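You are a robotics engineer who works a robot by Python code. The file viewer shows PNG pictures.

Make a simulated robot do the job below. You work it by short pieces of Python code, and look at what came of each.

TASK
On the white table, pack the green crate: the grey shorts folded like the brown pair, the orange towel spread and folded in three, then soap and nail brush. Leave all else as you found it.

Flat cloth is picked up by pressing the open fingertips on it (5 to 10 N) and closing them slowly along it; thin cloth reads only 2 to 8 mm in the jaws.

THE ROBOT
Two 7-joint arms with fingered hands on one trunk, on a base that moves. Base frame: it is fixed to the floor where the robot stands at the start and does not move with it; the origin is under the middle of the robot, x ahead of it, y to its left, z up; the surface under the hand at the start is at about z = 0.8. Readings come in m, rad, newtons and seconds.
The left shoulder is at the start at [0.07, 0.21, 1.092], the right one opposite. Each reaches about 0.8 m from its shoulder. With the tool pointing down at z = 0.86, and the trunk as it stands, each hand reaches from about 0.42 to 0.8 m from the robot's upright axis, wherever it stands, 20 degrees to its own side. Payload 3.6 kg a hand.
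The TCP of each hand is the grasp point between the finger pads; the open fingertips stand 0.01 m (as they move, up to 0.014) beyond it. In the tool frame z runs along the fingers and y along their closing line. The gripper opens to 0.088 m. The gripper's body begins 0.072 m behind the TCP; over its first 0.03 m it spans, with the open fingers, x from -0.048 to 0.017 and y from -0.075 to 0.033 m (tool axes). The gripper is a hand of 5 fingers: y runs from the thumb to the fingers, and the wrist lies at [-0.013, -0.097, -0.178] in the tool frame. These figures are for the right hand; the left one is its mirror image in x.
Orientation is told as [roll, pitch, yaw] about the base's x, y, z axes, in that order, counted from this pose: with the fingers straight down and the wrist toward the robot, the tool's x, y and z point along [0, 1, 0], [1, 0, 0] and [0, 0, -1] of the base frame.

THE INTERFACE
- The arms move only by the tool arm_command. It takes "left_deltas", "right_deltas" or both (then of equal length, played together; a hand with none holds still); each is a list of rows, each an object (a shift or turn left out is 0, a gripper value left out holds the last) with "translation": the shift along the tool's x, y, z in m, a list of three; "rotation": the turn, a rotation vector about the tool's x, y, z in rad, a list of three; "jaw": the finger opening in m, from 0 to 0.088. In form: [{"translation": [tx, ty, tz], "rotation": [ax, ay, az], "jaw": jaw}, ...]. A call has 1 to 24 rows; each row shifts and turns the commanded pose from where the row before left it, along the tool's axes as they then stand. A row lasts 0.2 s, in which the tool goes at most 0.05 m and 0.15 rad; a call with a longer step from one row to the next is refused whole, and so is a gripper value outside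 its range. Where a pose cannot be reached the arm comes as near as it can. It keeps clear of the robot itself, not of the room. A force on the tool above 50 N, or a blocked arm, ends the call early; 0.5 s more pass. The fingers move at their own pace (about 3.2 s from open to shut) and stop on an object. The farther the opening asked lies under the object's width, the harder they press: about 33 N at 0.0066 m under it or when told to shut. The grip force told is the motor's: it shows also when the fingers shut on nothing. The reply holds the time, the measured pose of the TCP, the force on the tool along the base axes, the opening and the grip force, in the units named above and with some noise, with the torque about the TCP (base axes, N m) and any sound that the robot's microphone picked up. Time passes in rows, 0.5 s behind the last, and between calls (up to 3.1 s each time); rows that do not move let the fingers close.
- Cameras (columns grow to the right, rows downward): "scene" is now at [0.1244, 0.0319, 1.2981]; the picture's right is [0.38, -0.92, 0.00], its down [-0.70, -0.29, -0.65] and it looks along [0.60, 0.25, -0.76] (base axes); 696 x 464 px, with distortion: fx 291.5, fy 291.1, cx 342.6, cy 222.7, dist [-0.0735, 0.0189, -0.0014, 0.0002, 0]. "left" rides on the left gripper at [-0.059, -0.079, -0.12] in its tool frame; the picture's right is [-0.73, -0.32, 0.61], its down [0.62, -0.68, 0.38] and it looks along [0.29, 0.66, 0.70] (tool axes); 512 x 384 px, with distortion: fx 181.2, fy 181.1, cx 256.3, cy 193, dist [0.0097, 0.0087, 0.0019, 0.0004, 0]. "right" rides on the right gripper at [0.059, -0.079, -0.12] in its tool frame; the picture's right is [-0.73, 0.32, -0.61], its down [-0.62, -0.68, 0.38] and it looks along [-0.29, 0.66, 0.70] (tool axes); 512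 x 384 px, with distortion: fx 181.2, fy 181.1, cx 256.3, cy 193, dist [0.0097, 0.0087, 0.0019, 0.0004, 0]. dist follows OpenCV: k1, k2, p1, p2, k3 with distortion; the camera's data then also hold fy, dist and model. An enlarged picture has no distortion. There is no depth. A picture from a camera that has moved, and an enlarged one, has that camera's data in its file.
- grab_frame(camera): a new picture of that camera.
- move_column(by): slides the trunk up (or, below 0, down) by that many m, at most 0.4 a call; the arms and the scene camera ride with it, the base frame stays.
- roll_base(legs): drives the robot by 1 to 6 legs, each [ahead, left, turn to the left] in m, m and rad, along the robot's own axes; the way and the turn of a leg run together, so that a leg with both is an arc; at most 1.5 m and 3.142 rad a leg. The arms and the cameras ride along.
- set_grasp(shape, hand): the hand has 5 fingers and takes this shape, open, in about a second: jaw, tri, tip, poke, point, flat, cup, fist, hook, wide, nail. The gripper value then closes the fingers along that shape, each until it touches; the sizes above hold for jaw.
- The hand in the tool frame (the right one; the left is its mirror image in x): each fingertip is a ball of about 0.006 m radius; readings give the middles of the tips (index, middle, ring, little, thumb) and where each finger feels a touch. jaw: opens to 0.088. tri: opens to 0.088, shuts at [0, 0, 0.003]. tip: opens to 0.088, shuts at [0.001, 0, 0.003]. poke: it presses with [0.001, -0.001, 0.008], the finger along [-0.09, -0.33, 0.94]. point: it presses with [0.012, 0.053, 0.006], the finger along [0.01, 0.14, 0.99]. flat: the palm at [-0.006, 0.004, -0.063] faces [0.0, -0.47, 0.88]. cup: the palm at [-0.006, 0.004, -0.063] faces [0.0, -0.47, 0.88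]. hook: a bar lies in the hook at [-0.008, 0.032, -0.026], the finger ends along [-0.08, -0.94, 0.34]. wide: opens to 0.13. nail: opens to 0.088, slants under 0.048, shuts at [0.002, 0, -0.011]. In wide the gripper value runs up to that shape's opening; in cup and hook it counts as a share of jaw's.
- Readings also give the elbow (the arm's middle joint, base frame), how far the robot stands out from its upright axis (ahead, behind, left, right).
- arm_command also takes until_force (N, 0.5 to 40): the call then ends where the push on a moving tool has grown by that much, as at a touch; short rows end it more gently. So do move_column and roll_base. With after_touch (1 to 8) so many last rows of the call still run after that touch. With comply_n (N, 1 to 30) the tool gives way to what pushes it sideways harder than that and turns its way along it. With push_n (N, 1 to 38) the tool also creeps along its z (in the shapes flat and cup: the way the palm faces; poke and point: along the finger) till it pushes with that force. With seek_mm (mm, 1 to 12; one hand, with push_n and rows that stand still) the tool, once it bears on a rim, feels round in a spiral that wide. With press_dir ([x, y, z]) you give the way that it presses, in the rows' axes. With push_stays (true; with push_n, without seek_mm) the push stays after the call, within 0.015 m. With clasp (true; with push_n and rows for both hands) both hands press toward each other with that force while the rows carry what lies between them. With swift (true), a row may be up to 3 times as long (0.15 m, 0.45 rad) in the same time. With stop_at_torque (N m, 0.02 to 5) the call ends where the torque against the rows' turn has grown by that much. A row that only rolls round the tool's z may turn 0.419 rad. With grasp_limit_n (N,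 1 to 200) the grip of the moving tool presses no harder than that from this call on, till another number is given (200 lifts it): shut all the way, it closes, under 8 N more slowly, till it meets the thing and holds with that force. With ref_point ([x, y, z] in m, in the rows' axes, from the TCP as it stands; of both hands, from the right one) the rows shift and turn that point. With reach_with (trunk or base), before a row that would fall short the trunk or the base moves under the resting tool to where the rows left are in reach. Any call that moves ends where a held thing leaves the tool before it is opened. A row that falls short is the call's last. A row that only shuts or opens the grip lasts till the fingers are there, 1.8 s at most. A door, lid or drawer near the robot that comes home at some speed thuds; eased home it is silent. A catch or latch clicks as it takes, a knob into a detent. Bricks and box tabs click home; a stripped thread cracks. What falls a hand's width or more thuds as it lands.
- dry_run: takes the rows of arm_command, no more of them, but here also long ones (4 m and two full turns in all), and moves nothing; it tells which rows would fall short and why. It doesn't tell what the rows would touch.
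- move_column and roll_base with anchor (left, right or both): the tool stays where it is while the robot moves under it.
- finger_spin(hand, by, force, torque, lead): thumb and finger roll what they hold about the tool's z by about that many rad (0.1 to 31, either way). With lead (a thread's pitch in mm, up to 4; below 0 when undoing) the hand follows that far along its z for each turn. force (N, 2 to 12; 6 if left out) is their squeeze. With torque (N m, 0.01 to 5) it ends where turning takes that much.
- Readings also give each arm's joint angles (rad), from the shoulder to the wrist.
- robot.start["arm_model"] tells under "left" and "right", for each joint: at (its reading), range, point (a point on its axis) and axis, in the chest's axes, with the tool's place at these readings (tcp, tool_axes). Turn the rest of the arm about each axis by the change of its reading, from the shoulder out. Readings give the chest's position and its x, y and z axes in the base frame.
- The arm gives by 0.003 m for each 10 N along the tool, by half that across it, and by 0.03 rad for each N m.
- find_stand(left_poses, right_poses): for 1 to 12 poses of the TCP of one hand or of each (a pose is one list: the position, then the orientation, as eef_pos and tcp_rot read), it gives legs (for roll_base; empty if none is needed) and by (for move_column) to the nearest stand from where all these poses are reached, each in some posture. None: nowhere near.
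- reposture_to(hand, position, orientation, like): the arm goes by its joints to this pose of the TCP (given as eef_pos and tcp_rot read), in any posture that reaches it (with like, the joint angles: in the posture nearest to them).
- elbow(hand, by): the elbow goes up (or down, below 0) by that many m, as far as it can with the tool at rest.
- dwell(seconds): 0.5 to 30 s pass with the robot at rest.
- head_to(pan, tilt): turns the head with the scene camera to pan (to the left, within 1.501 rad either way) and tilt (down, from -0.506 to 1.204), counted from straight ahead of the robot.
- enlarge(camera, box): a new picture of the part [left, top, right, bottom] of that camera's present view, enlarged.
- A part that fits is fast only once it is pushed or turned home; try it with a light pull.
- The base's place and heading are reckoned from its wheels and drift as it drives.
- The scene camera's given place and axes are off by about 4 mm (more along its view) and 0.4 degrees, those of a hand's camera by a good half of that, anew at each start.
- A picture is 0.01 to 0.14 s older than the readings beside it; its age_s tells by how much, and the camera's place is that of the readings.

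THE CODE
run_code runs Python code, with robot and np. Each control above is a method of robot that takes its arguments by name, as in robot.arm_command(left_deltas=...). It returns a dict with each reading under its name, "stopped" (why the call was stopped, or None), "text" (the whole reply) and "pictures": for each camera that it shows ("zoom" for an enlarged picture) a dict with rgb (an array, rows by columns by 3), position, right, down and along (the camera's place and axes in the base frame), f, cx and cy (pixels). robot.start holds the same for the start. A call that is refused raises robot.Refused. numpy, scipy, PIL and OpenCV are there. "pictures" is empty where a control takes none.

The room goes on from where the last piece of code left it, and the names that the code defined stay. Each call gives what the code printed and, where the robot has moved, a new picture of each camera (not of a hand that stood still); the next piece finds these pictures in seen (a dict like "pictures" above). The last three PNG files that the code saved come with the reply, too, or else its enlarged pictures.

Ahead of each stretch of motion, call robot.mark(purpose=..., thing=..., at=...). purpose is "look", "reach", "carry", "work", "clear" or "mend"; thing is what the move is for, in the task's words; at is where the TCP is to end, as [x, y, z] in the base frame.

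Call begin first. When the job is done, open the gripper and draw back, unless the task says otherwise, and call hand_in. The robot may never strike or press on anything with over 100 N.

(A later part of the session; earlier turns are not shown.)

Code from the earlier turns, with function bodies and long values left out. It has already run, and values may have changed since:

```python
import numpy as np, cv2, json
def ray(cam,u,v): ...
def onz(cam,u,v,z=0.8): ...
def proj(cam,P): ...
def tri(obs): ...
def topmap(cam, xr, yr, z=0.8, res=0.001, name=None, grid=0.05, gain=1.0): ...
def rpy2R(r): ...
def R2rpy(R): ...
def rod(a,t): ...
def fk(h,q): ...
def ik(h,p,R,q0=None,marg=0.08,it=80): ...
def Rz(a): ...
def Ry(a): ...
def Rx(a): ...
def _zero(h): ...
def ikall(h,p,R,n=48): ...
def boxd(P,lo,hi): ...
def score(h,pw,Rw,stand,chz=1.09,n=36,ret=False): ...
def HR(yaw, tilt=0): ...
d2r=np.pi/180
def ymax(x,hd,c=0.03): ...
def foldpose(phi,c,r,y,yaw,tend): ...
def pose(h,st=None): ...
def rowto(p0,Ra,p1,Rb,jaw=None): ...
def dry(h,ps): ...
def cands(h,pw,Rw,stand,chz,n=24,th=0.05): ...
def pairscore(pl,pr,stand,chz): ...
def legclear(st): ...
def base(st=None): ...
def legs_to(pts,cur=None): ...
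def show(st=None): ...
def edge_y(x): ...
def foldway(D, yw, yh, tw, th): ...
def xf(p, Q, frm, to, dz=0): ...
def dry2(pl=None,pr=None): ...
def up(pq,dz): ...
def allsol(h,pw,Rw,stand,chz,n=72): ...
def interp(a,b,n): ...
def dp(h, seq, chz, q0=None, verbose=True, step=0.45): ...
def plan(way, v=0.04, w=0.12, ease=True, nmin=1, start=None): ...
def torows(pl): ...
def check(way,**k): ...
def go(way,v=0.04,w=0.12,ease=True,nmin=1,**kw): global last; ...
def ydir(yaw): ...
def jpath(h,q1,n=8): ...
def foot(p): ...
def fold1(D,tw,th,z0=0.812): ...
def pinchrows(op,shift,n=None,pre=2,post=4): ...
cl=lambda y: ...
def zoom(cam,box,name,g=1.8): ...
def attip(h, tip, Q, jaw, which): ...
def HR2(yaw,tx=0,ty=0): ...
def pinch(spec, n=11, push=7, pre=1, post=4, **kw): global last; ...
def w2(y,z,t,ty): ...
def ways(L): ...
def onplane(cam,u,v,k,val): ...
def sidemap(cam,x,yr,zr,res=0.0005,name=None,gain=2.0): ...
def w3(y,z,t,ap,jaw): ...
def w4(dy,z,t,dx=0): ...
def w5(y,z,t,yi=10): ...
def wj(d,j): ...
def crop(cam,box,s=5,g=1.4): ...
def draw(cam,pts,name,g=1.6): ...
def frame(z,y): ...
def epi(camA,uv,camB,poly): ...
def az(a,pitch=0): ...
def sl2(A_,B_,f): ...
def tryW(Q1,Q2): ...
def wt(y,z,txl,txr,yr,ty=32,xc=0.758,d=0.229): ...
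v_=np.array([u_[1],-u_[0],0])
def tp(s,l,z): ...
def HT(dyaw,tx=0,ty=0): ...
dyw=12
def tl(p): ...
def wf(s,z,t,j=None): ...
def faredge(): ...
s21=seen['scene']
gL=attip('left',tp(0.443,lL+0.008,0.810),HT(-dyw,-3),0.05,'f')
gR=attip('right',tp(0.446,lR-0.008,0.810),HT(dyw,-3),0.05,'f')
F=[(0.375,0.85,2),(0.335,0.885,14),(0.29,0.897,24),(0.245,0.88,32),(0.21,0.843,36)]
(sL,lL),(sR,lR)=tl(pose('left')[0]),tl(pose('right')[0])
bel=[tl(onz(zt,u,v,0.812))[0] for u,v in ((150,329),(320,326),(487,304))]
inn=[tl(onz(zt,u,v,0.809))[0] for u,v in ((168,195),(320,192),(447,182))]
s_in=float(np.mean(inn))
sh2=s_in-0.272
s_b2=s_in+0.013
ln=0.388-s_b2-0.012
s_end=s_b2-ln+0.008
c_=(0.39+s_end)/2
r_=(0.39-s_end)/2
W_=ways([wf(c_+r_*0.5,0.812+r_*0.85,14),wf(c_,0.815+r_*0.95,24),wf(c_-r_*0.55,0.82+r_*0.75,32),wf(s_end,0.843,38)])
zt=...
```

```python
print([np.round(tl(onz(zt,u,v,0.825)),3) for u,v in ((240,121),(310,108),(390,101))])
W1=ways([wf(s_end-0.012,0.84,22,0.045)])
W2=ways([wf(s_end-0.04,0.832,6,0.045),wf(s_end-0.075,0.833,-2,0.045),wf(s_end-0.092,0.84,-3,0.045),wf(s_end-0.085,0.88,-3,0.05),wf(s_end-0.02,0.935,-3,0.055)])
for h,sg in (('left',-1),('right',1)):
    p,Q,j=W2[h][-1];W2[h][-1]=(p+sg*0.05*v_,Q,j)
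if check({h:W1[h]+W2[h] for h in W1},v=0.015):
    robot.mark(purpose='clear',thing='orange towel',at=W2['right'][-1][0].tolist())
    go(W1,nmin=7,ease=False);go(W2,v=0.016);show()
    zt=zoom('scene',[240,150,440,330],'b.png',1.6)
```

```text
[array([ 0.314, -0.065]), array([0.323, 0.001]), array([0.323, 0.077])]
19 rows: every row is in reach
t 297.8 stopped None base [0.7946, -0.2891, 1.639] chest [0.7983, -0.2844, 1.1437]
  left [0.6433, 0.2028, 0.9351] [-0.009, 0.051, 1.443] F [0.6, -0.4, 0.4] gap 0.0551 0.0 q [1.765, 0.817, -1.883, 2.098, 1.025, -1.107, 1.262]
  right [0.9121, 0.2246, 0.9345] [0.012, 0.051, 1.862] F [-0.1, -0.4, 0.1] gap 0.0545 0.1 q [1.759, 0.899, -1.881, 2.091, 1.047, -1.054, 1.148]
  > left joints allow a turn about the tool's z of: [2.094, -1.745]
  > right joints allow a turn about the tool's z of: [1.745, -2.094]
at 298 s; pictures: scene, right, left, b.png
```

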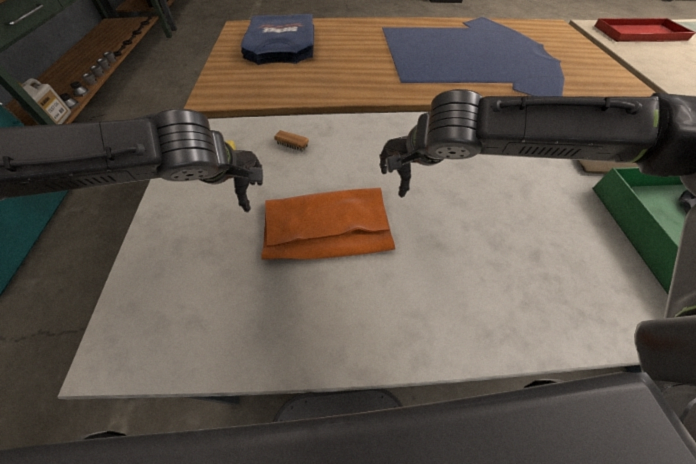

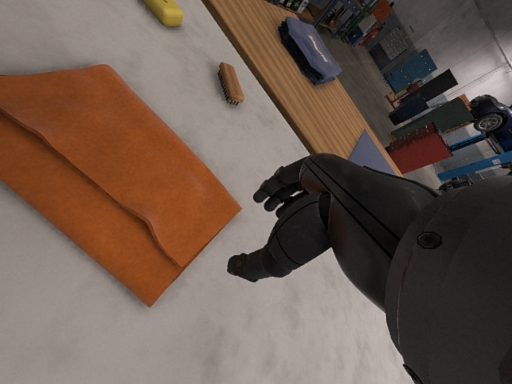

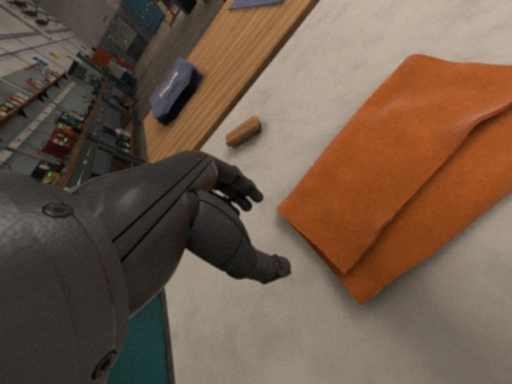

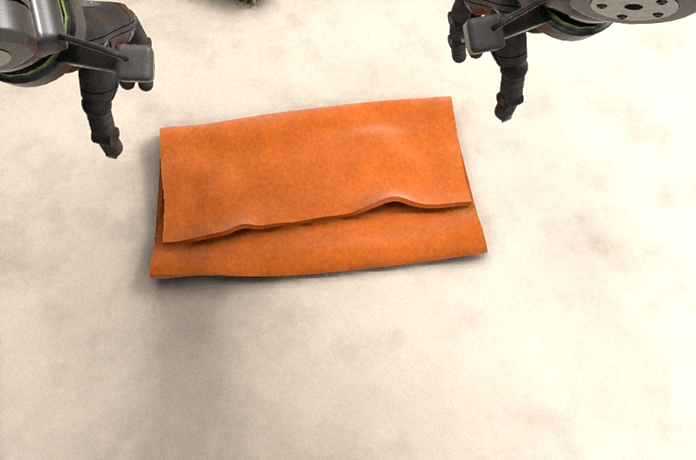

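```python
r22=seen['right'];l22=seen['left']
for n,obs in (('far R',[(zt,451,97),(r22,241,209),(l22,415,55)]),('far L',[(zt,160,128),(l22,278,209),(r22,104,65)]),('edge R',[(zt,471,203),(r22,183,267)]),('edge L',[(zt,164,242),(l22,345,273)]),('near R',[(zt,487,251),(r22,150,306)]),('near L',[(zt,150,276),(l22,362,304)])):
    p,e=tri(obs);print(n,np.round(tl(p),3),p.round(3),e)
topmap(zt,(0.58,0.98),(0.05,0.4),z=0.817,res=0.0007,grid=0.05,gain=1.4,name='a.png')
zl=zoom('left',[265,185,385,315],'b.png',1.7)
```

```text
far R [0.313 0.136] [0.905 0.298 0.833] [0.0033, 0.0041, 0.0036]
far L [ 0.318 -0.136] [0.634 0.282 0.817] [0.0045, 0.0036, 0.0011]
edge R [0.21  0.136] [0.914 0.196 0.808] [0.0025, 0.0025]
edge L [ 0.191 -0.128] [0.652 0.155 0.824] [0.0024, 0.0024]
near R [0.162 0.14 ] [0.922 0.149 0.805] [0.0018, 0.0018]
near L [ 0.163 -0.139] [0.644 0.126 0.819] [0.0027, 0.0027]
at 298 s; pictures: a.png, b.png
```

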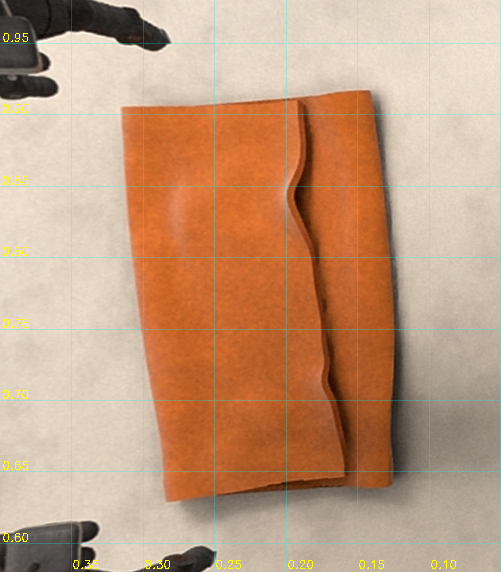

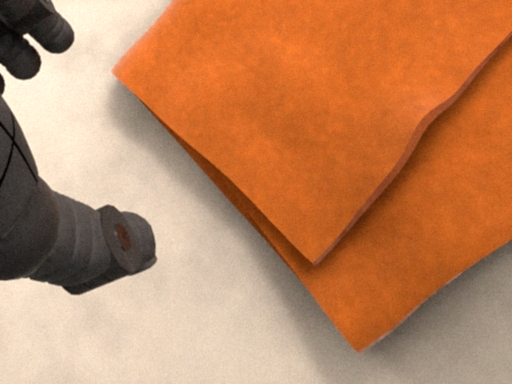

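```python
lL,lR=-0.075,0.08
gL=attip('left',tp(0.338,lL+0.008,0.811),HT(-dyw,-6),0.064,'f');gR=attip('right',tp(0.342,lR-0.008,0.811),HT(dyw,-6),0.064,'f')
W_={'left':[(gL[0]+[0,0,0.06],gL[1],0.064),gL],'right':[(gR[0]+[0,0,0.06],gR[1],0.064),gR]}
if check(W_,v=0.03):
    robot.mark(purpose='reach',thing='folded orange towel',at=gR[0].tolist())
    go(W_,v=0.03)
    last=robot.arm_command(left_deltas=[{}]*8,right_deltas=[{}]*8,push_n=6);show()
```

```text
7 rows: every row is in reach
t 302.1 stopped None base [0.7946, -0.289, 1.639] chest [0.7982, -0.285, 1.1433]
  left [0.6964, 0.2693, 0.8147] [-0.024, 0.099, 1.442] F [-1.4, -0.2, 7.5] gap 0.0664 0.1 q [1.497, 0.496, -1.922, 1.625, 0.927, -0.916, 1.253]
  right [0.8501, 0.2854, 0.8126] [0.017, 0.101, 1.862] F [0.1, 0.7, 5.0] gap 0.0644 0.0 q [1.504, 0.548, -1.936, 1.616, 0.956, -0.866, 1.164]
  > left_mean force: [-0.37, -0.25, 3.88]
  > left_touch: [-, [0.0115, 0.0383, 0.0105], -, -, -]
  > right_mean force: [-0.14, 0.19, 2.46]
  > right_touch: [-, [-0.0103, 0.0374, 0.0096], -, -, -]
  > left joints allow a turn about the tool's z of: [0.524, -1.571]
  > right joints allow a turn about the tool's z of: [1.571, -0.524]
at 302 s; pictures: scene, right, left
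```

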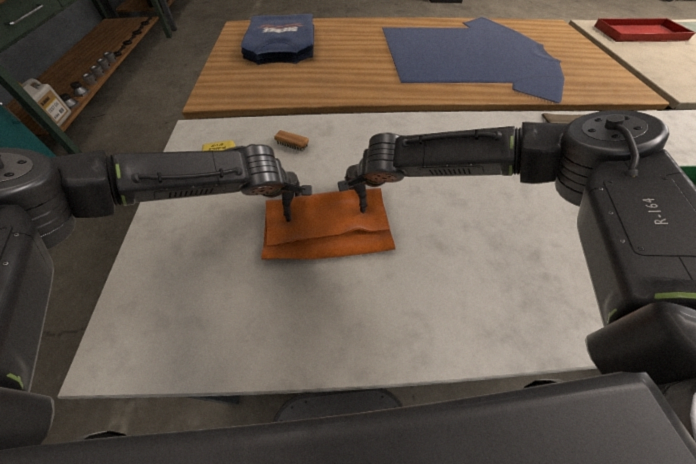

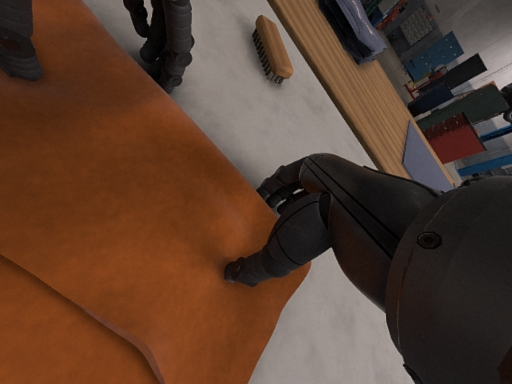

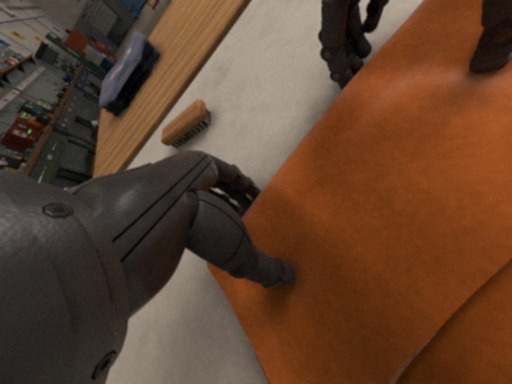

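```python
robot.mark(purpose='work',thing='pinch the folded orange towel',at=tp(0.28,lR,0.812).tolist())
pinch({'left':(-0.027,0.1,-0.0015),'right':(-0.027,0.1,-0.0015)},n=13,push=7)
(sL,lL),(sR,lR)=tl(pose('left')[0]),tl(pose('right')[0]);print(sL,lL,sR,lR);sP=(sL+sR)/2
robot.mark(purpose='carry',thing='folded orange towel',at=[1.7,0.06,0.83])
go(ways([wf(sP-0.006,0.84,-9),wf(sP-0.03,0.89,-4)]),v=0.018);show()
zt=zoom('scene',[240,130,440,310],'b.png',1.6)
```

```text
t 306.3 stopped None base [0.7946, -0.2891, 1.639] chest [0.798, -0.2851, 1.1432]
  left [0.6931, 0.2431, 0.815] [-0.028, 0.197, 1.438] F [1.9, 1.4, 6.4] gap 0.0077 32.5 q [1.508, 0.518, -1.915, 1.672, 1.035, -0.97, 1.201]
  right [0.8572, 0.26, 0.8125] [0.021, 0.201, 1.866] F [-3.5, 0.2, 7.2] gap 0.0086 32.7 q [1.518, 0.571, -1.934, 1.663, 1.066, -0.923, 1.108]
  > left_mean force: [2.58, 0.94, 6.93]
  > right_mean force: [-2.74, 0.89, 6.84]
  > left joints allow a turn about the tool's z of: [1.745, -1.571]
  > right joints allow a turn about the tool's z of: [1.571, -1.745]
left [[-0.0078, 0.0116, 0.0036], [0.009, 0.0113, 0.0032], [0.0231, 0.0057, 0.0012], [0.035, 0.0064, -0.01], [-0.0021, -0.0047, 0.0006]]
right [[0.0054, 0.0135, 0.0032], [-0.0103, 0.0126, 0.0035], [-0.0233, 0.0078, 0.0011], [-0.036, 0.0077, -0.0102], [0.0028, -0.0031, -0.0005]]
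0.27491029826400243 -0.08011053556428897 0.2785952178275473 0.08481624021153882
t 308.2 stopped None base [0.7946, -0.289, 1.639] chest [0.7983, -0.284, 1.1445]
  left [0.6956, 0.215, 0.8867] [-0.011, 0.073, 1.438] F [0.9, -0.2, -0.1] gap 0.0034 33.2 q [1.627, 0.625, -1.874, 1.97, 0.923, -1.11, 1.365]
  right [0.8606, 0.2285, 0.8875] [0.017, 0.07, 1.862] F [-1.0, -0.8, 0.3] gap 0.0068 33.0 q [1.641, 0.712, -1.89, 1.991, 0.935, -1.051, 1.286]
  > left joints allow a turn about the tool's z of: [2.094, -1.745]
  > right joints allow a turn about the tool's z of: [1.745, -2.094]
at 308 s; pictures: scene, right, left, b.png
```

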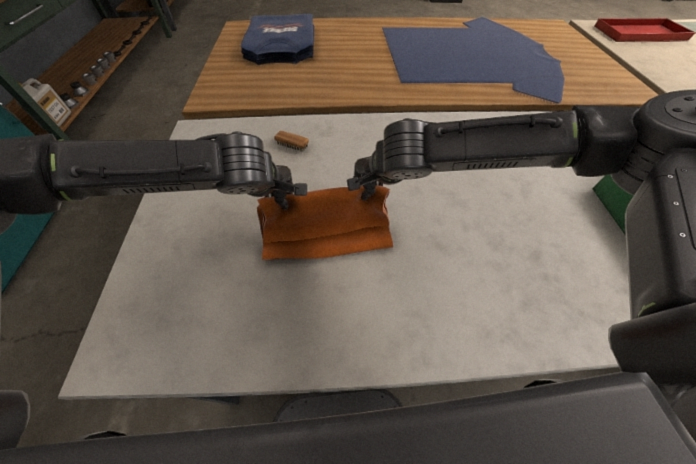

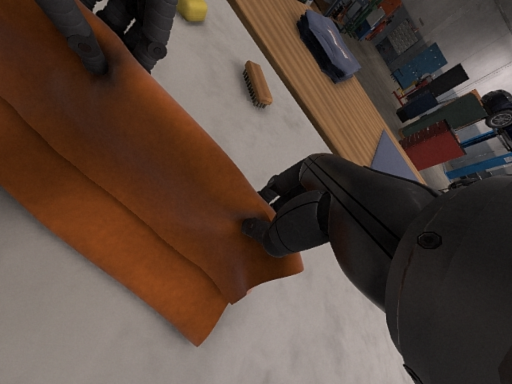

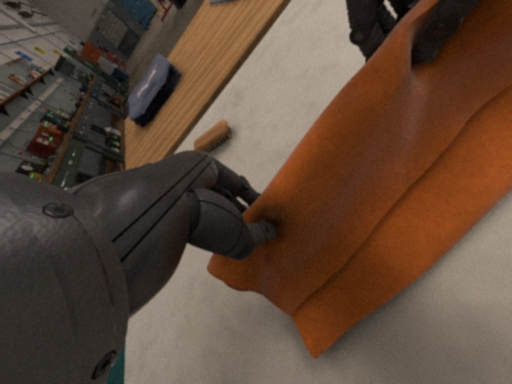

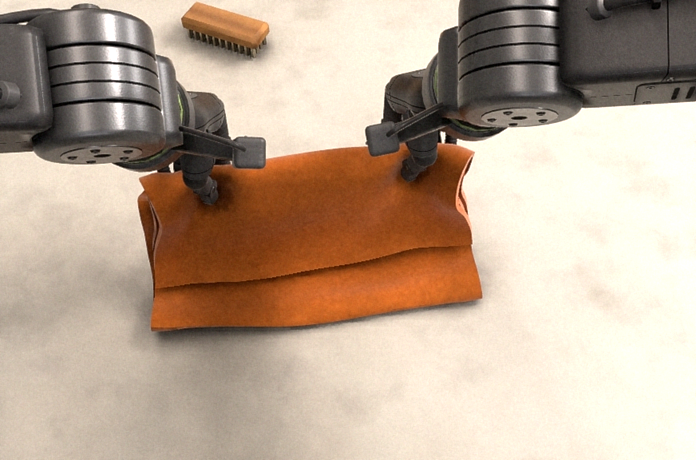

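```python
W_=ways([wf(sP-0.06,0.95,0),wf(sP-0.065,1.04,0)])
if check(W_,v=0.025):
    go(W_,v=0.025);show()
    zt=zoom('scene',[220,90,440,290],'b.png',2.0)
```

```text
8 rows: every row is in reach
t 310.4 stopped None base [0.7946, -0.2891, 1.639] chest [0.7985, -0.2845, 1.1438]
  left [0.6983, 0.1797, 1.0401] [0.0, 0.0, 1.442] F [0.3, -0.5, 0.5] gap 0.0023 32.9 q [2.073, 0.672, -1.859, 2.155, 1.272, -1.208, 1.379]
  right [0.8619, 0.1924, 1.0397] [-0.002, 0.0, 1.86] F [-0.4, -0.2, -0.4] gap 0.0067 32.8 q [2.002, 0.78, -1.787, 2.176, 1.255, -1.232, 1.262]
  > left joints allow a turn about the tool's z of: [2.094, -1.745]
  > right joints allow a turn about the tool's z of: [1.745, -2.094]
at 311 s; pictures: scene, right, left, b.png
```

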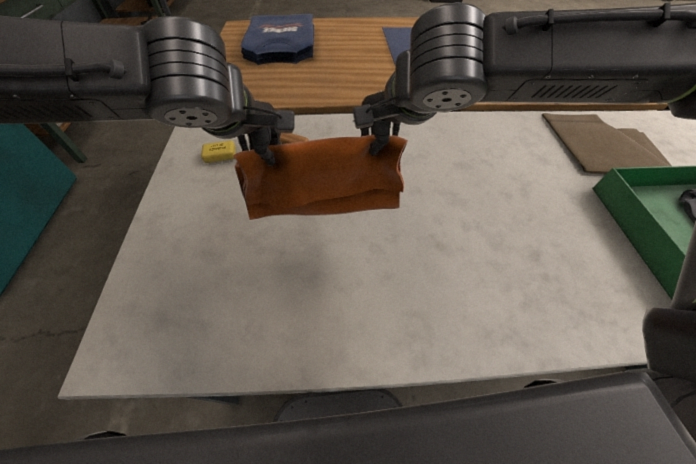

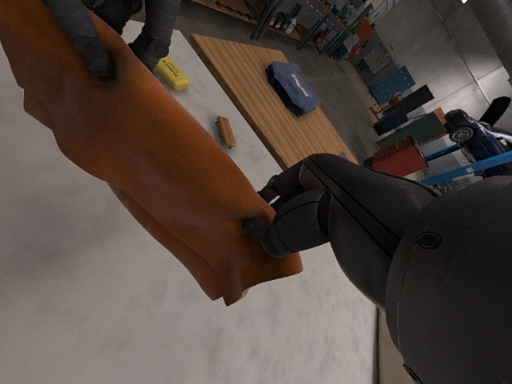

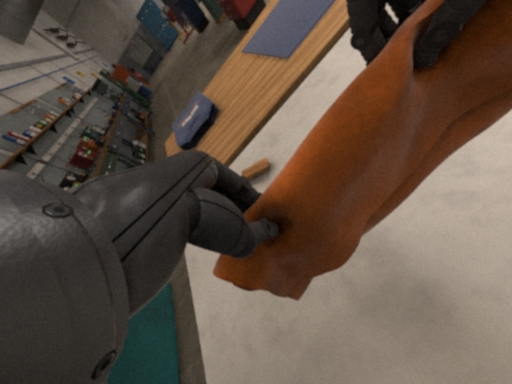

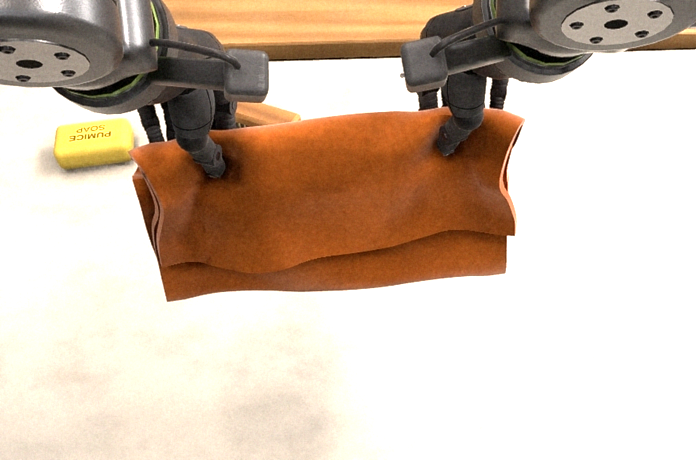

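```python
robot.mark(purpose='carry',thing='folded orange towel',at=[1.70,0.0,1.04])
last=robot.roll_base(legs=legs_to([(1.605,-0.475,91*d2r)]));show()
zc=zoom('scene',[220,100,560,310],'a.png',1.7)
```

```text
t 315.3 stopped None base [1.616, -0.4621, 1.595] chest [1.6168, -0.4589, 1.1438]
  left [1.5347, 0.0089, 1.0399] [0.0, 0.0, 1.403] F [0.5, -0.2, 0.6] gap 0.0023 33.2 q [2.073, 0.672, -1.861, 2.155, 1.271, -1.208, 1.379]
  right [1.6986, 0.0151, 1.0397] [-0.003, 0.0, 1.824] F [0.0, -0.4, -0.2] gap 0.0067 33.0 q [2.0, 0.78, -1.787, 2.178, 1.255, -1.232, 1.262]
at 315 s; pictures: scene, right, left, a.png
```

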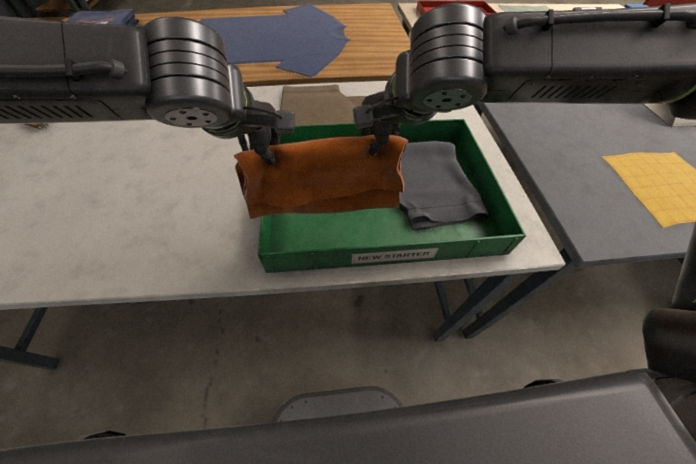

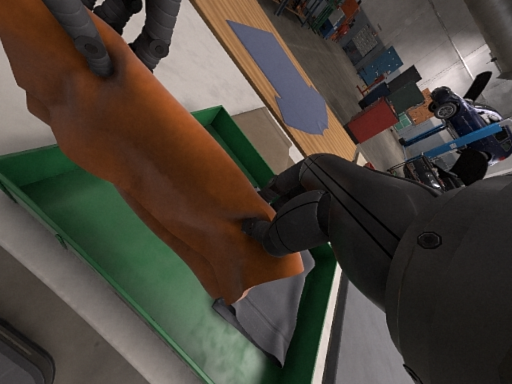

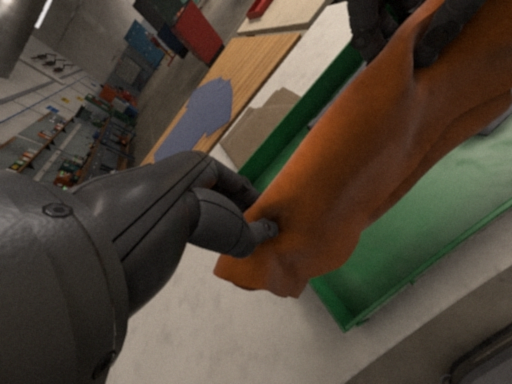

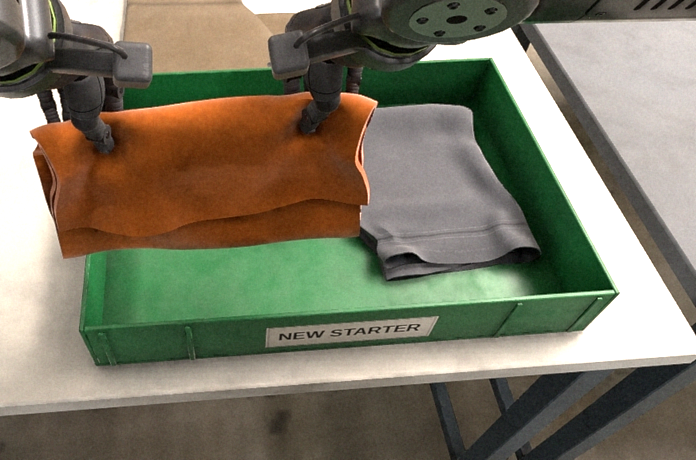

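```python
s23=seen['scene'];r23=seen['right'];l23=seen['left']
print('rim near L',tri([(zc,80,330),(l23,345,331)]),onz(zc,80,330,0.875).round(3),'near R',onz(zc,618,293,0.875).round(3),'far R',onz(zc,492,60,0.875).round(3),'far L',onz(r23,222,106,0.875).round(3))
print('waist corner',onz(zc,386,280,0.81).round(3),onz(r23,214,304,0.81).round(3))
print('towel top L',tri([(zc,31,131),(l23,214,273)]),'top R',tri([(zc,377,101),(r23,303,270)]))
print('towel bottom L',tri([(zc,63,258),(l23,298,298)]),'bottom R',tri([(zc,360,236),(r23,213,299)]))
```

```text
rim near L (array([ 1.48795004, -0.06615062,  0.8762336 ]), [0.0026, 0.0026]) [ 1.485 -0.065  0.875] near R [ 2.001 -0.06   0.875] far R [1.996 0.312 0.875] far L [1.493 0.313 0.875]
waist corner [1.802 0.013 0.81 ] [1.808 0.017 0.81 ]
towel top L (array([1.48569031e+00, 7.47612817e-04, 1.05593225e+00]), [0.0006, 0.0006]) top R (array([1.74282269, 0.00658264, 1.06587556]), [0.0009, 0.0009])
towel bottom L (array([ 1.47900234, -0.01877893,  0.92467998]), [0.0021, 0.0021]) bottom R (array([ 1.75145639, -0.01183086,  0.92678468]), [0.0029, 0.0029])
at 315 s; pictures: none, as the robot has not moved
```

```python
(pl_,Ql_),(pr_,Qr_)=pose('left'),pose('right')
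def w6(y,z,t,j=None,ap=0): return {'left':(np.array([pl_[0]+0.034-ap,y-0.001,z]),Rx(t*d2r)@Ql_,j),'right':(np.array([pr_[0]+0.034+ap,y+0.001,z]),Rx(t*d2r)@Qr_,j)}
W_=ways([w6(0.002,1.0,0),w6(-0.012,0.935,-3),w6(0.006,0.911,-6),w6(0.036,0.884,-11),w6(0.06,0.855,-16),w6(0.074,0.835,-20)])
if check(W_,v=0.018):
    robot.mark(purpose='carry',thing='folded orange towel into the crate',at=W_['right'][-1][0].tolist())
    go(W_,v=0.018);show()
    zc=zoom('scene',[230,130,470,290],'a.png',1.7)
```

```text
16 rows: every row is in reach
t 319.5 stopped None base [1.616, -0.4621, 1.595] chest [1.6181, -0.4583, 1.1436]
  left [1.5695, 0.0727, 0.8353] [-0.061, 0.344, 1.389] F [0.7, -0.9, 1.1] gap 0.0023 33.1 q [1.625, 0.365, -1.993, 1.525, 1.382, -0.96, 1.082]
  right [1.7335, 0.0743, 0.8346] [0.091, 0.335, 1.836] F [-1.5, -0.5, 1.6] gap 0.0047 32.3 q [1.592, 0.658, -1.948, 1.648, 1.36, -0.934, 0.888]
  > left joints allow a turn about the tool's z of: [1.571, -1.222]
  > right joints allow a turn about the tool's z of: [1.396, -1.396]
at 320 s; pictures: scene, right, left, a.png
```

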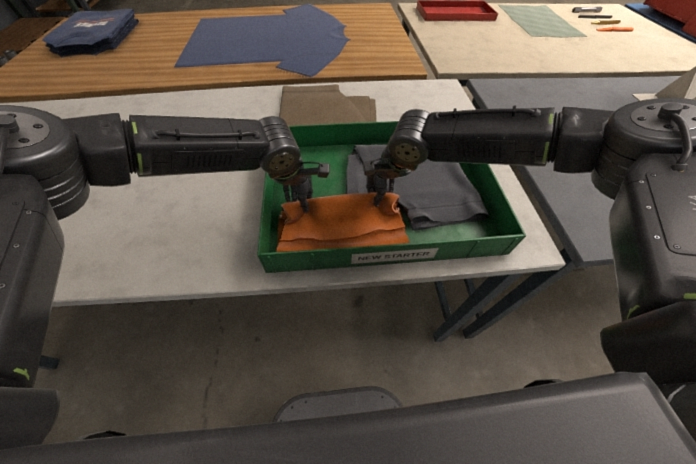

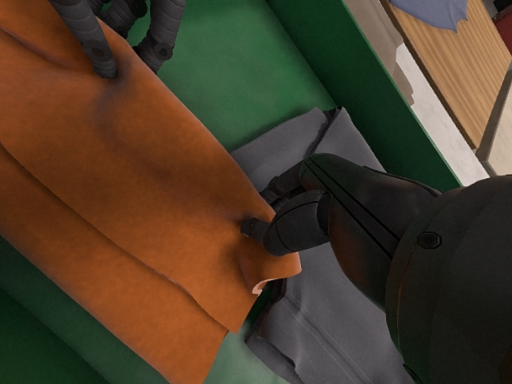

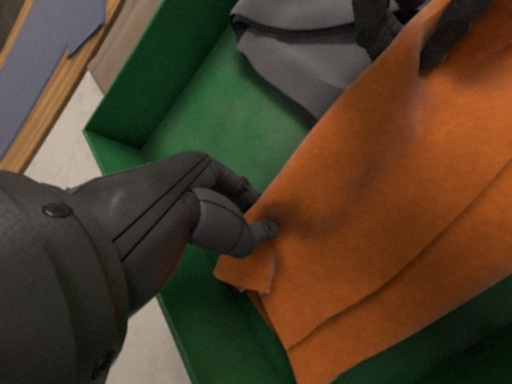

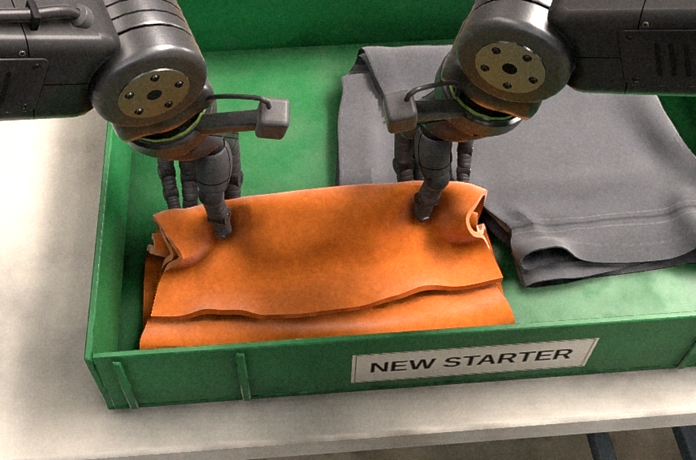

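```python
robot.mark(purpose='clear',thing='folded orange towel',at=[1.8,0.12,1.0])
go(ways([w6(0.094,0.838,-10,0.052)]),nmin=8,ease=False)
go(ways([w6(0.112,0.848,-3,0.058),w6(0.125,0.89,0,0.065),w6(0.13,0.99,0,0.08,0.06)]),v=0.022);show()
zc=zoom('scene',[240,110,540,290],'a.png',1.7)
```

```text
t 324.4 stopped None base [1.616, -0.4621, 1.595] chest [1.6181, -0.4582, 1.1438]
  left [1.5088, 0.1293, 0.9904] [0.0, 0.0, 1.403] F [-0.2, -0.7, 0.3] gap 0.0799 0.0 q [1.92, 0.581, -1.958, 1.707, 1.258, -0.97, 1.086]
  right [1.7924, 0.1307, 0.9904] [-0.005, 0.004, 1.827] F [-0.1, 0.1, -0.3] gap 0.0794 0.1 q [1.88, 0.862, -1.899, 1.772, 1.292, -0.953, 0.806]
  > left joints allow a turn about the tool's z of: [1.571, -1.396]
  > right joints allow a turn about the tool's z of: [1.571, -1.571]
at 324 s; pictures: scene, right, left, a.png
```

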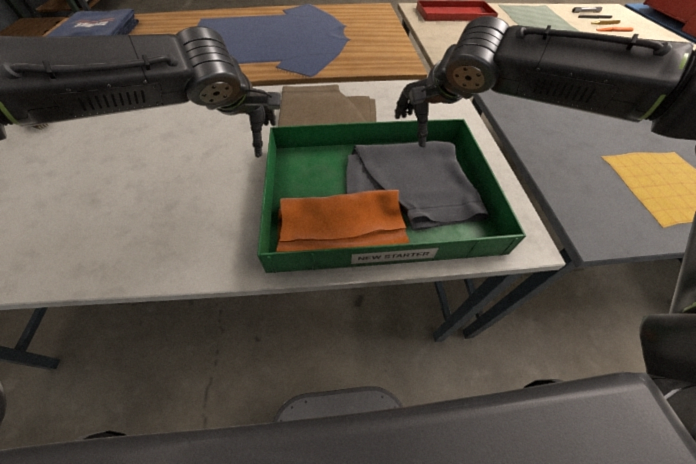

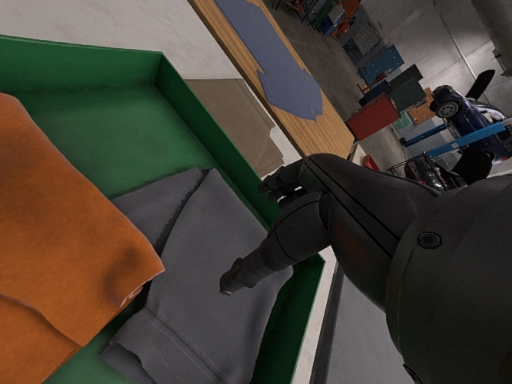

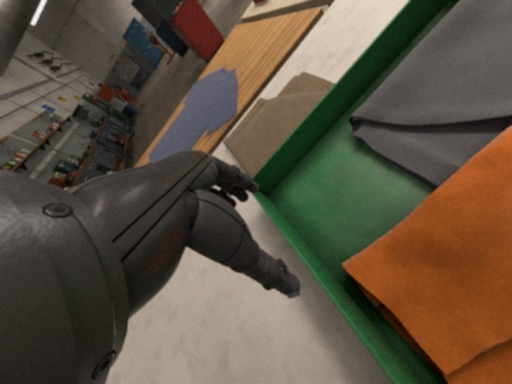

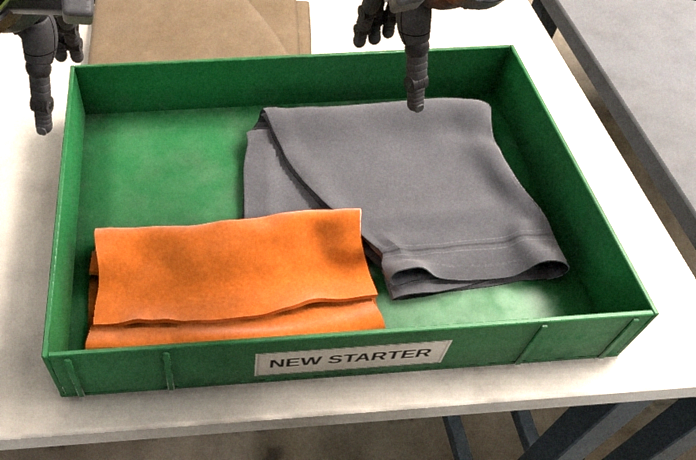

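```python
zr=zoom('right',[60,230,190,370],'a.png',2.0);zl=zoom('left',[330,240,480,384],'b.png',2.0)
z3=zoom('scene',[268,182,418,252],'c.png',1.8)
r24=seen['right'];l24=seen['left']
print('far R',tri([(zc,360,209),(r24,165,270)]));print('far L',tri([(zc,95,229),(l24,343,264)]))
print('edge R',tri([(zc,378,297),(r24,84,345)]));print('edge L',tri([(zc,93,324),(l24,445,374)]))
```

```text
far R (array([1.78194405, 0.09550064, 0.84990932]), [0.0035, 0.0035])
far L (array([1.51391103, 0.10595553, 0.83027708]), [0.0037, 0.0037])
edge R (array([1.7867721 , 0.01012671, 0.81830484]), [0.0014, 0.0014])
edge L (array([ 1.51552594, -0.00695629,  0.82772314]), [0.0018, 0.0018])
at 324 s; pictures: a.png, b.png, c.png
```

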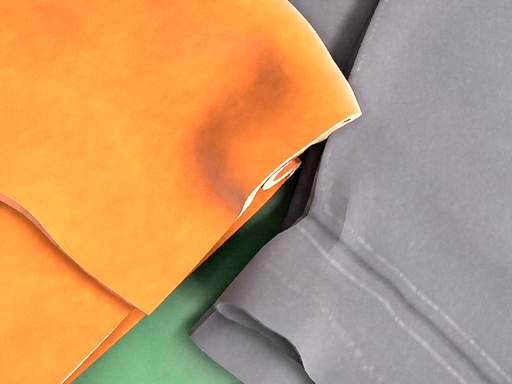

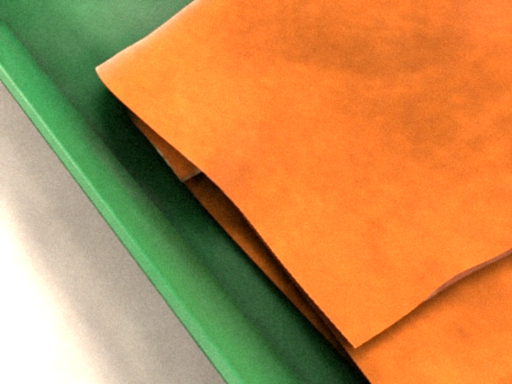

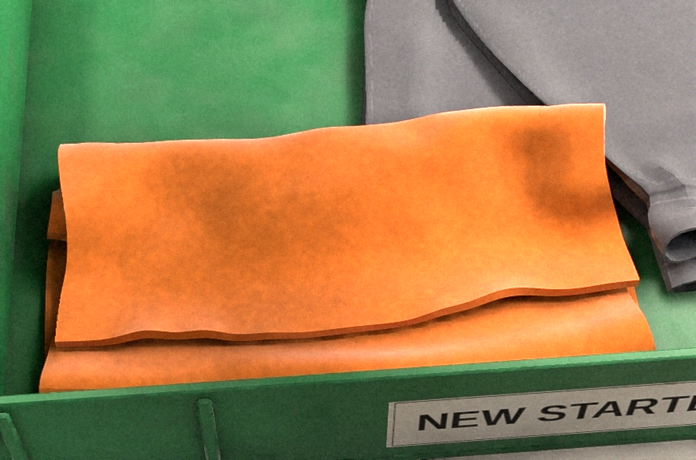

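```python
topmap(z3,(1.48,1.85),(-0.08,0.18),z=0.83,res=0.0006,grid=0.05,gain=1.5,name='a.png')
def farfold(x):
    return [epi(z3,uv,r24,[(12,95),(50,137),(100,188),(140,232),(165,270)]) for uv in x]
print(farfold([(170,141),(300,132),(440,114),(520,105)]))
QfL=HR2(84*d2r,-35*d2r);QfR=HR2(98*d2r,-35*d2r)
fL=attip('left',[1.575,0.104,0.816],QfL,0.052,'f');fR=attip('right',[1.728,0.102,0.825],QfR,0.052,'f')
def off2(g,d,j=None): return (g[0]+np.array(d),g[1],g[2] if j is None else j)
W_={'left':[off2(fL,[-0.01,0.04,0.07]),off2(fL,[0,0.028,0.006]),fL,off2(fL,[0,0.02,0.02]),off2(fL,[0,0.04,0]),off2(fL,[0,0.075,0.03])],
    'right':[off2(fR,[0.01,0.04,0.07]),off2(fR,[0,0.028,0.008]),fR,off2(fR,[0,0.02,0.02]),off2(fR,[0,0.04,0]),off2(fR,[0,0.075,0.03])]}
print(fL[0],fR[0]);check(W_,v=0.025)
```

```text
[(0.0002, array([1.564, 0.109, 0.826]), array([ 45., 132.])), (0.0003, array([1.63 , 0.108, 0.828]), array([ 86., 174.])), (0.0003, array([1.7  , 0.106, 0.839]), array([125., 215.])), (0.0002, array([1.738, 0.102, 0.847]), array([144., 238.]))]
[1.57165509 0.07965146 0.83671135] [1.73245354 0.07776297 0.84563328]
15 rows: every row is in reach
at 324 s; pictures: scene, a.png
```

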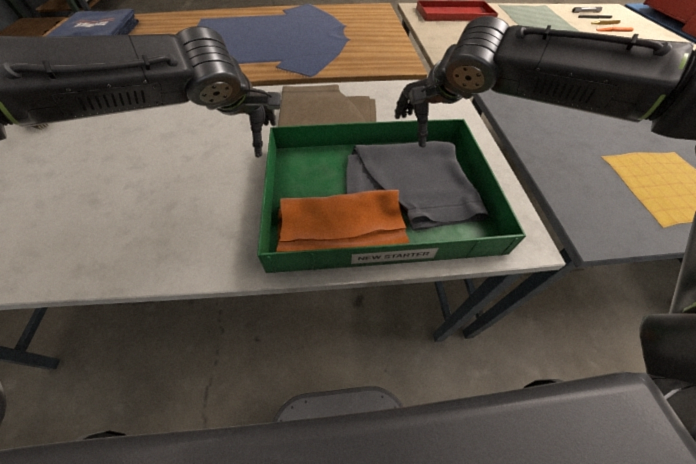

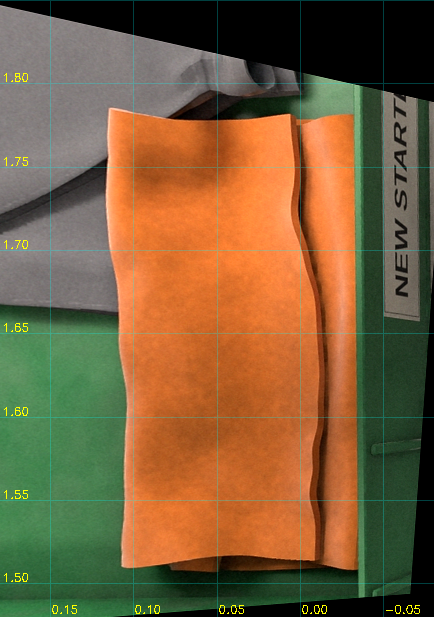

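```python
QfL=HR2(80*d2r,-35*d2r);QfR=HR2(102*d2r,-35*d2r)
fL=attip('left',[1.566,0.104,0.816],QfL,0.052,'f');fR=attip('right',[1.712,0.102,0.826],QfR,0.052,'f')
W_={'left':[off2(fL,[0,0.04,0.08]),off2(fL,[0,0.028,0.006]),fL],'right':[off2(fR,[0.01,0.04,0.08]),off2(fR,[0,0.028,0.008]),fR]}
if check(W_,v=0.025):
    robot.mark(purpose='mend',thing='ripple under the folded orange towel',at=fR[0].tolist())
    go({h:W_[h][:2] for h in W_},v=0.025);go({h:W_[h][2:] for h in W_},v=0.012);show()
```

```text
11 rows: every row is in reach
t 328.3 stopped None base [1.616, -0.4621, 1.595] chest [1.6179, -0.4578, 1.1434]
  left [1.5595, 0.0801, 0.8363] [-0.117, 0.604, 1.358] F [1.5, -1.9, 0.8] gap 0.0524 0.2 q [1.56, 0.283, -1.927, 1.201, 1.745, -1.138, 0.709]
  right [1.7182, 0.0784, 0.8466] [0.138, 0.599, 1.82] F [-1.4, 0.4, 2.3] gap 0.0509 0.1 q [1.614, 0.489, -1.962, 1.353, 1.759, -1.112, 0.665]
  > left joints allow a turn about the tool's z of: [1.047, -0.873]
  > right joints allow a turn about the tool's z of: [1.047, -1.047]
at 328 s; pictures: scene, right, left
```

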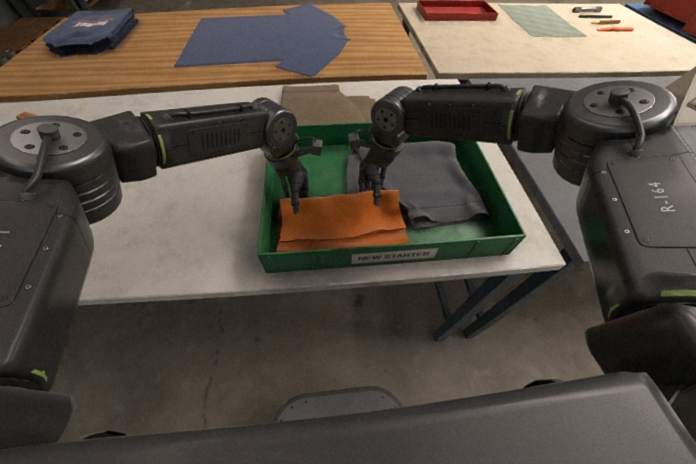

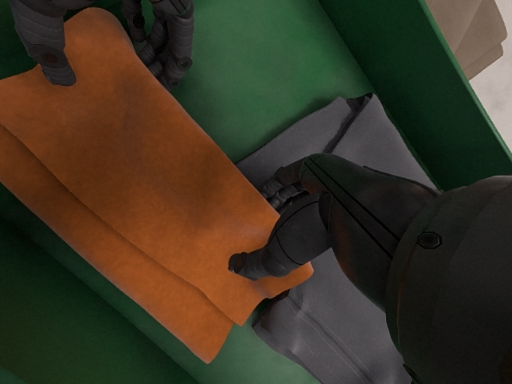

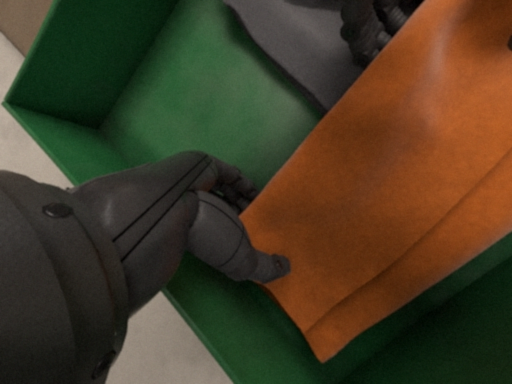

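```python
(pl_,Ql_),(pr_,Qr_)=pose('left'),pose('right')
def w7(dy,dzl,dzr,j=None,t=0,ap=0): return {'left':(pl_+[-ap*0.3,dy,dzl],Rx(t*d2r)@Ql_,j),'right':(pr_+[ap,dy,dzr],Rx(t*d2r)@Qr_,j)}
go(ways([w7(0.001,-0.008,-0.008,0.0)]),nmin=10,ease=False)
last=robot.arm_command(left_deltas=[{}]*2,right_deltas=[{}]*2);show()
go(ways([w7(0.012,0.018,0.014),w7(0.032,0.02,0.014),w7(0.042,0.0,-0.004)]),v=0.01);show()
z3=zoom('scene',[268,172,418,252],'c.png',1.8)
```

```text
t 333.7 stopped None base [1.616, -0.4621, 1.595] chest [1.618, -0.4577, 1.1434]
  left [1.5595, 0.0809, 0.8293] [-0.119, 0.604, 1.358] F [1.6, -2.3, 1.6] gap 0.0023 33.2 q [1.546, 0.276, -1.927, 1.185, 1.738, -1.131, 0.702]
  right [1.7182, 0.0794, 0.839] [0.14, 0.599, 1.822] F [-1.7, 0.2, 2.7] gap 0.0032 32.9 q [1.597, 0.483, -1.962, 1.337, 1.752, -1.103, 0.658]
  > left_mean force: [1.79, -2.21, 1.41]
  > right_mean force: [-1.38, 0.18, 2.61]
  > left joints allow a turn about the tool's z of: [1.047, -0.873]
  > right joints allow a turn about the tool's z of: [1.047, -1.047]
t 336.4 stopped None base [1.616, -0.4621, 1.595] chest [1.618, -0.4575, 1.1441]
  left [1.5598, 0.1218, 0.8362] [-0.119, 0.597, 1.356] F [1.8, -2.6, 0.5] gap 0.0005 33.0 q [1.513, 0.161, -1.892, 0.89, 1.801, -1.187, 0.52]
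  right [1.7186, 0.1205, 0.8427] [0.14, 0.595, 1.815] F [-1.8, -0.4, 2.9] gap 0.0027 32.4 q [1.548, 0.386, -1.901, 1.077, 1.796, -1.162, 0.51]
  > left joints allow a turn about the tool's z of: [0.698, -0.698]
  > right joints allow a turn about the tool's z of: [0.873, -0.873]
at 336 s; pictures: scene, right, left, c.png
```

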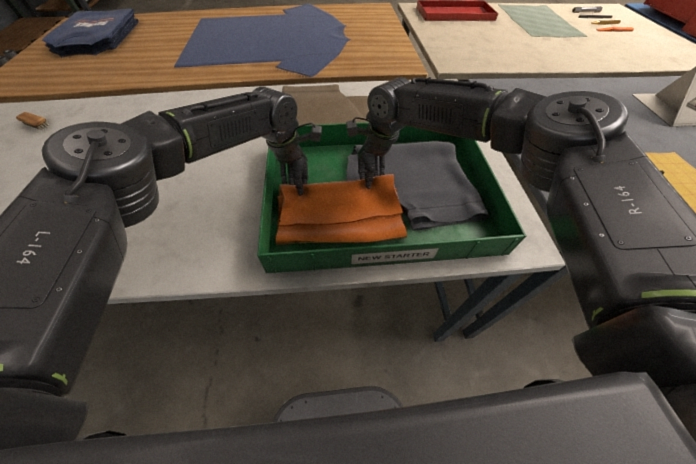

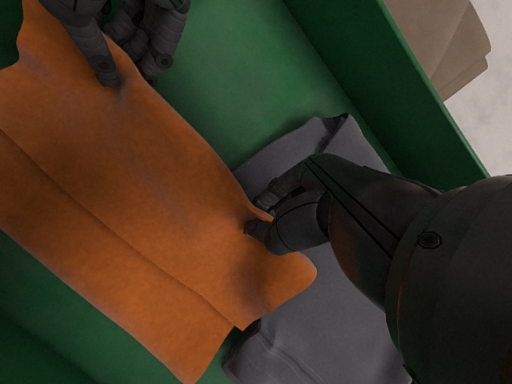

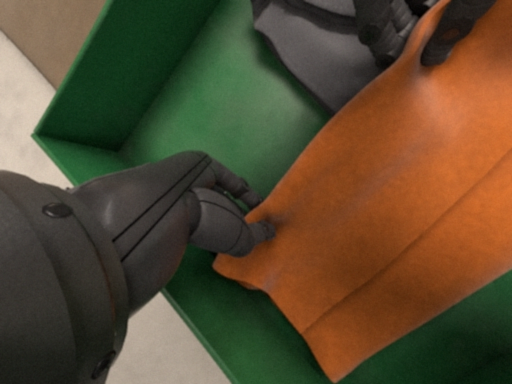

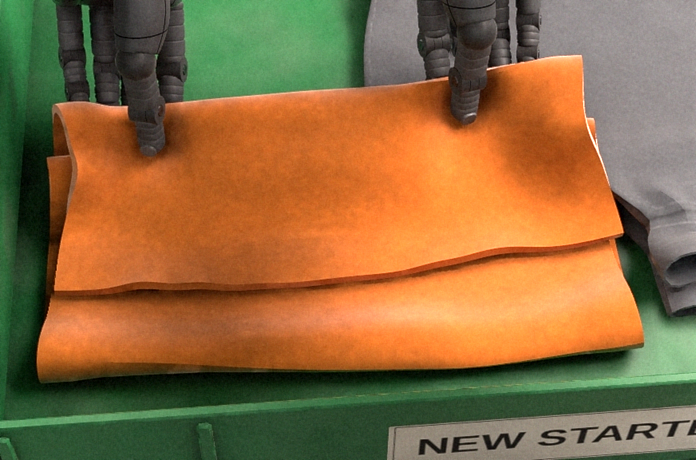

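```python
r25=seen['right'];l25=seen['left']
zr=zoom('right',[170,220,340,384],'a.png',1.6);zl=zoom('left',[200,220,380,384],'b.png',1.8)
print('near L',tri([(z3,38,380),(l25,336,382)]));print('edge L',tri([(z3,53,294),(l25,303,333)]));print('edge R',tri([(z3,623,236),(r25,243,330)]));print('far R',tri([(z3,582,56),(r25,316,270)]));print('far L',tri([(z3,54,104),(l25,214,266)]))
print([onz(z3,u,v,0.815).round(3) for u,v in ((38,380),(350,370),(643,346))])
```

```text
near L (array([ 1.50490097, -0.00963773,  0.82023607]), [0.0, 0.0])
edge L (array([1.51177734, 0.03442592, 0.82318212]), [0.0021, 0.0021])
edge R (array([1.78647685, 0.05136226, 0.82421981]), [0.0028, 0.0028])
far R (array([1.77363037, 0.13427197, 0.86343031]), [0.0013, 0.0013])
far L (array([1.51147642, 0.12815018, 0.85254264]), [0.0014, 0.0014])
[array([ 1.504, -0.006,  0.815]), array([ 1.647, -0.011,  0.815]), array([ 1.784, -0.008,  0.815])]
at 336 s; pictures: a.png, b.png
```

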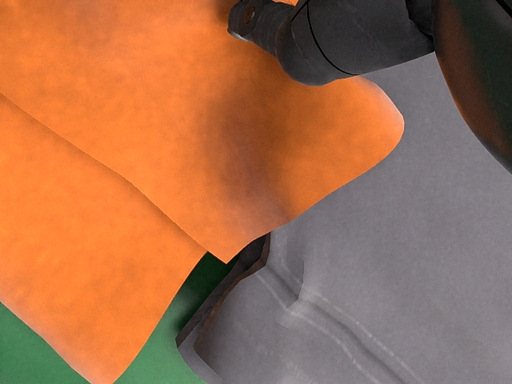

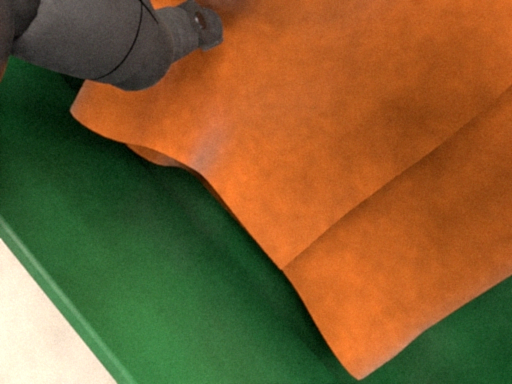

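```python
robot.mark(purpose='clear',thing='folded orange towel',at=[1.8,0.15,0.99])
go(ways([w7(0.062,-0.003,-0.004,0.04,6)]),nmin=7,ease=False)
W_=ways([w7(0.095,0.002,0.002,0.045,16),w7(0.11,0.045,0.045,0.055,26),w7(0.07,0.15,0.145,0.075,35,0.07)])
if check(W_,v=0.02):
    go(W_,v=0.02);show()
z3=zoom('scene',[262,160,422,260],'c.png',1.7)
topmap(z3,(1.48,1.85),(-0.08,0.2),z=0.825,res=0.0006,grid=0.05,gain=1.5,name='a.png');
```

```text
12 rows: every row is in reach
t 342.0 stopped None base [1.616, -0.4621, 1.595] chest [1.6181, -0.4579, 1.1439]
  left [1.5375, 0.1501, 0.9862] [0.003, 0.003, 1.398] F [-0.1, -0.2, 0.7] gap 0.0763 0.0 q [1.936, 0.449, -2.019, 1.576, 1.323, -0.911, 1.08]
  right [1.789, 0.148, 0.9916] [-0.002, 0.002, 1.777] F [-0.3, 0.1, 0.1] gap 0.0733 0.2 q [1.95, 0.789, -2.007, 1.698, 1.328, -0.902, 0.862]
  > left joints allow a turn about the tool's z of: [1.571, -1.396]
  > right joints allow a turn about the tool's z of: [1.571, -1.571]
at 342 s; pictures: scene, right, left, c.png, a.png
```

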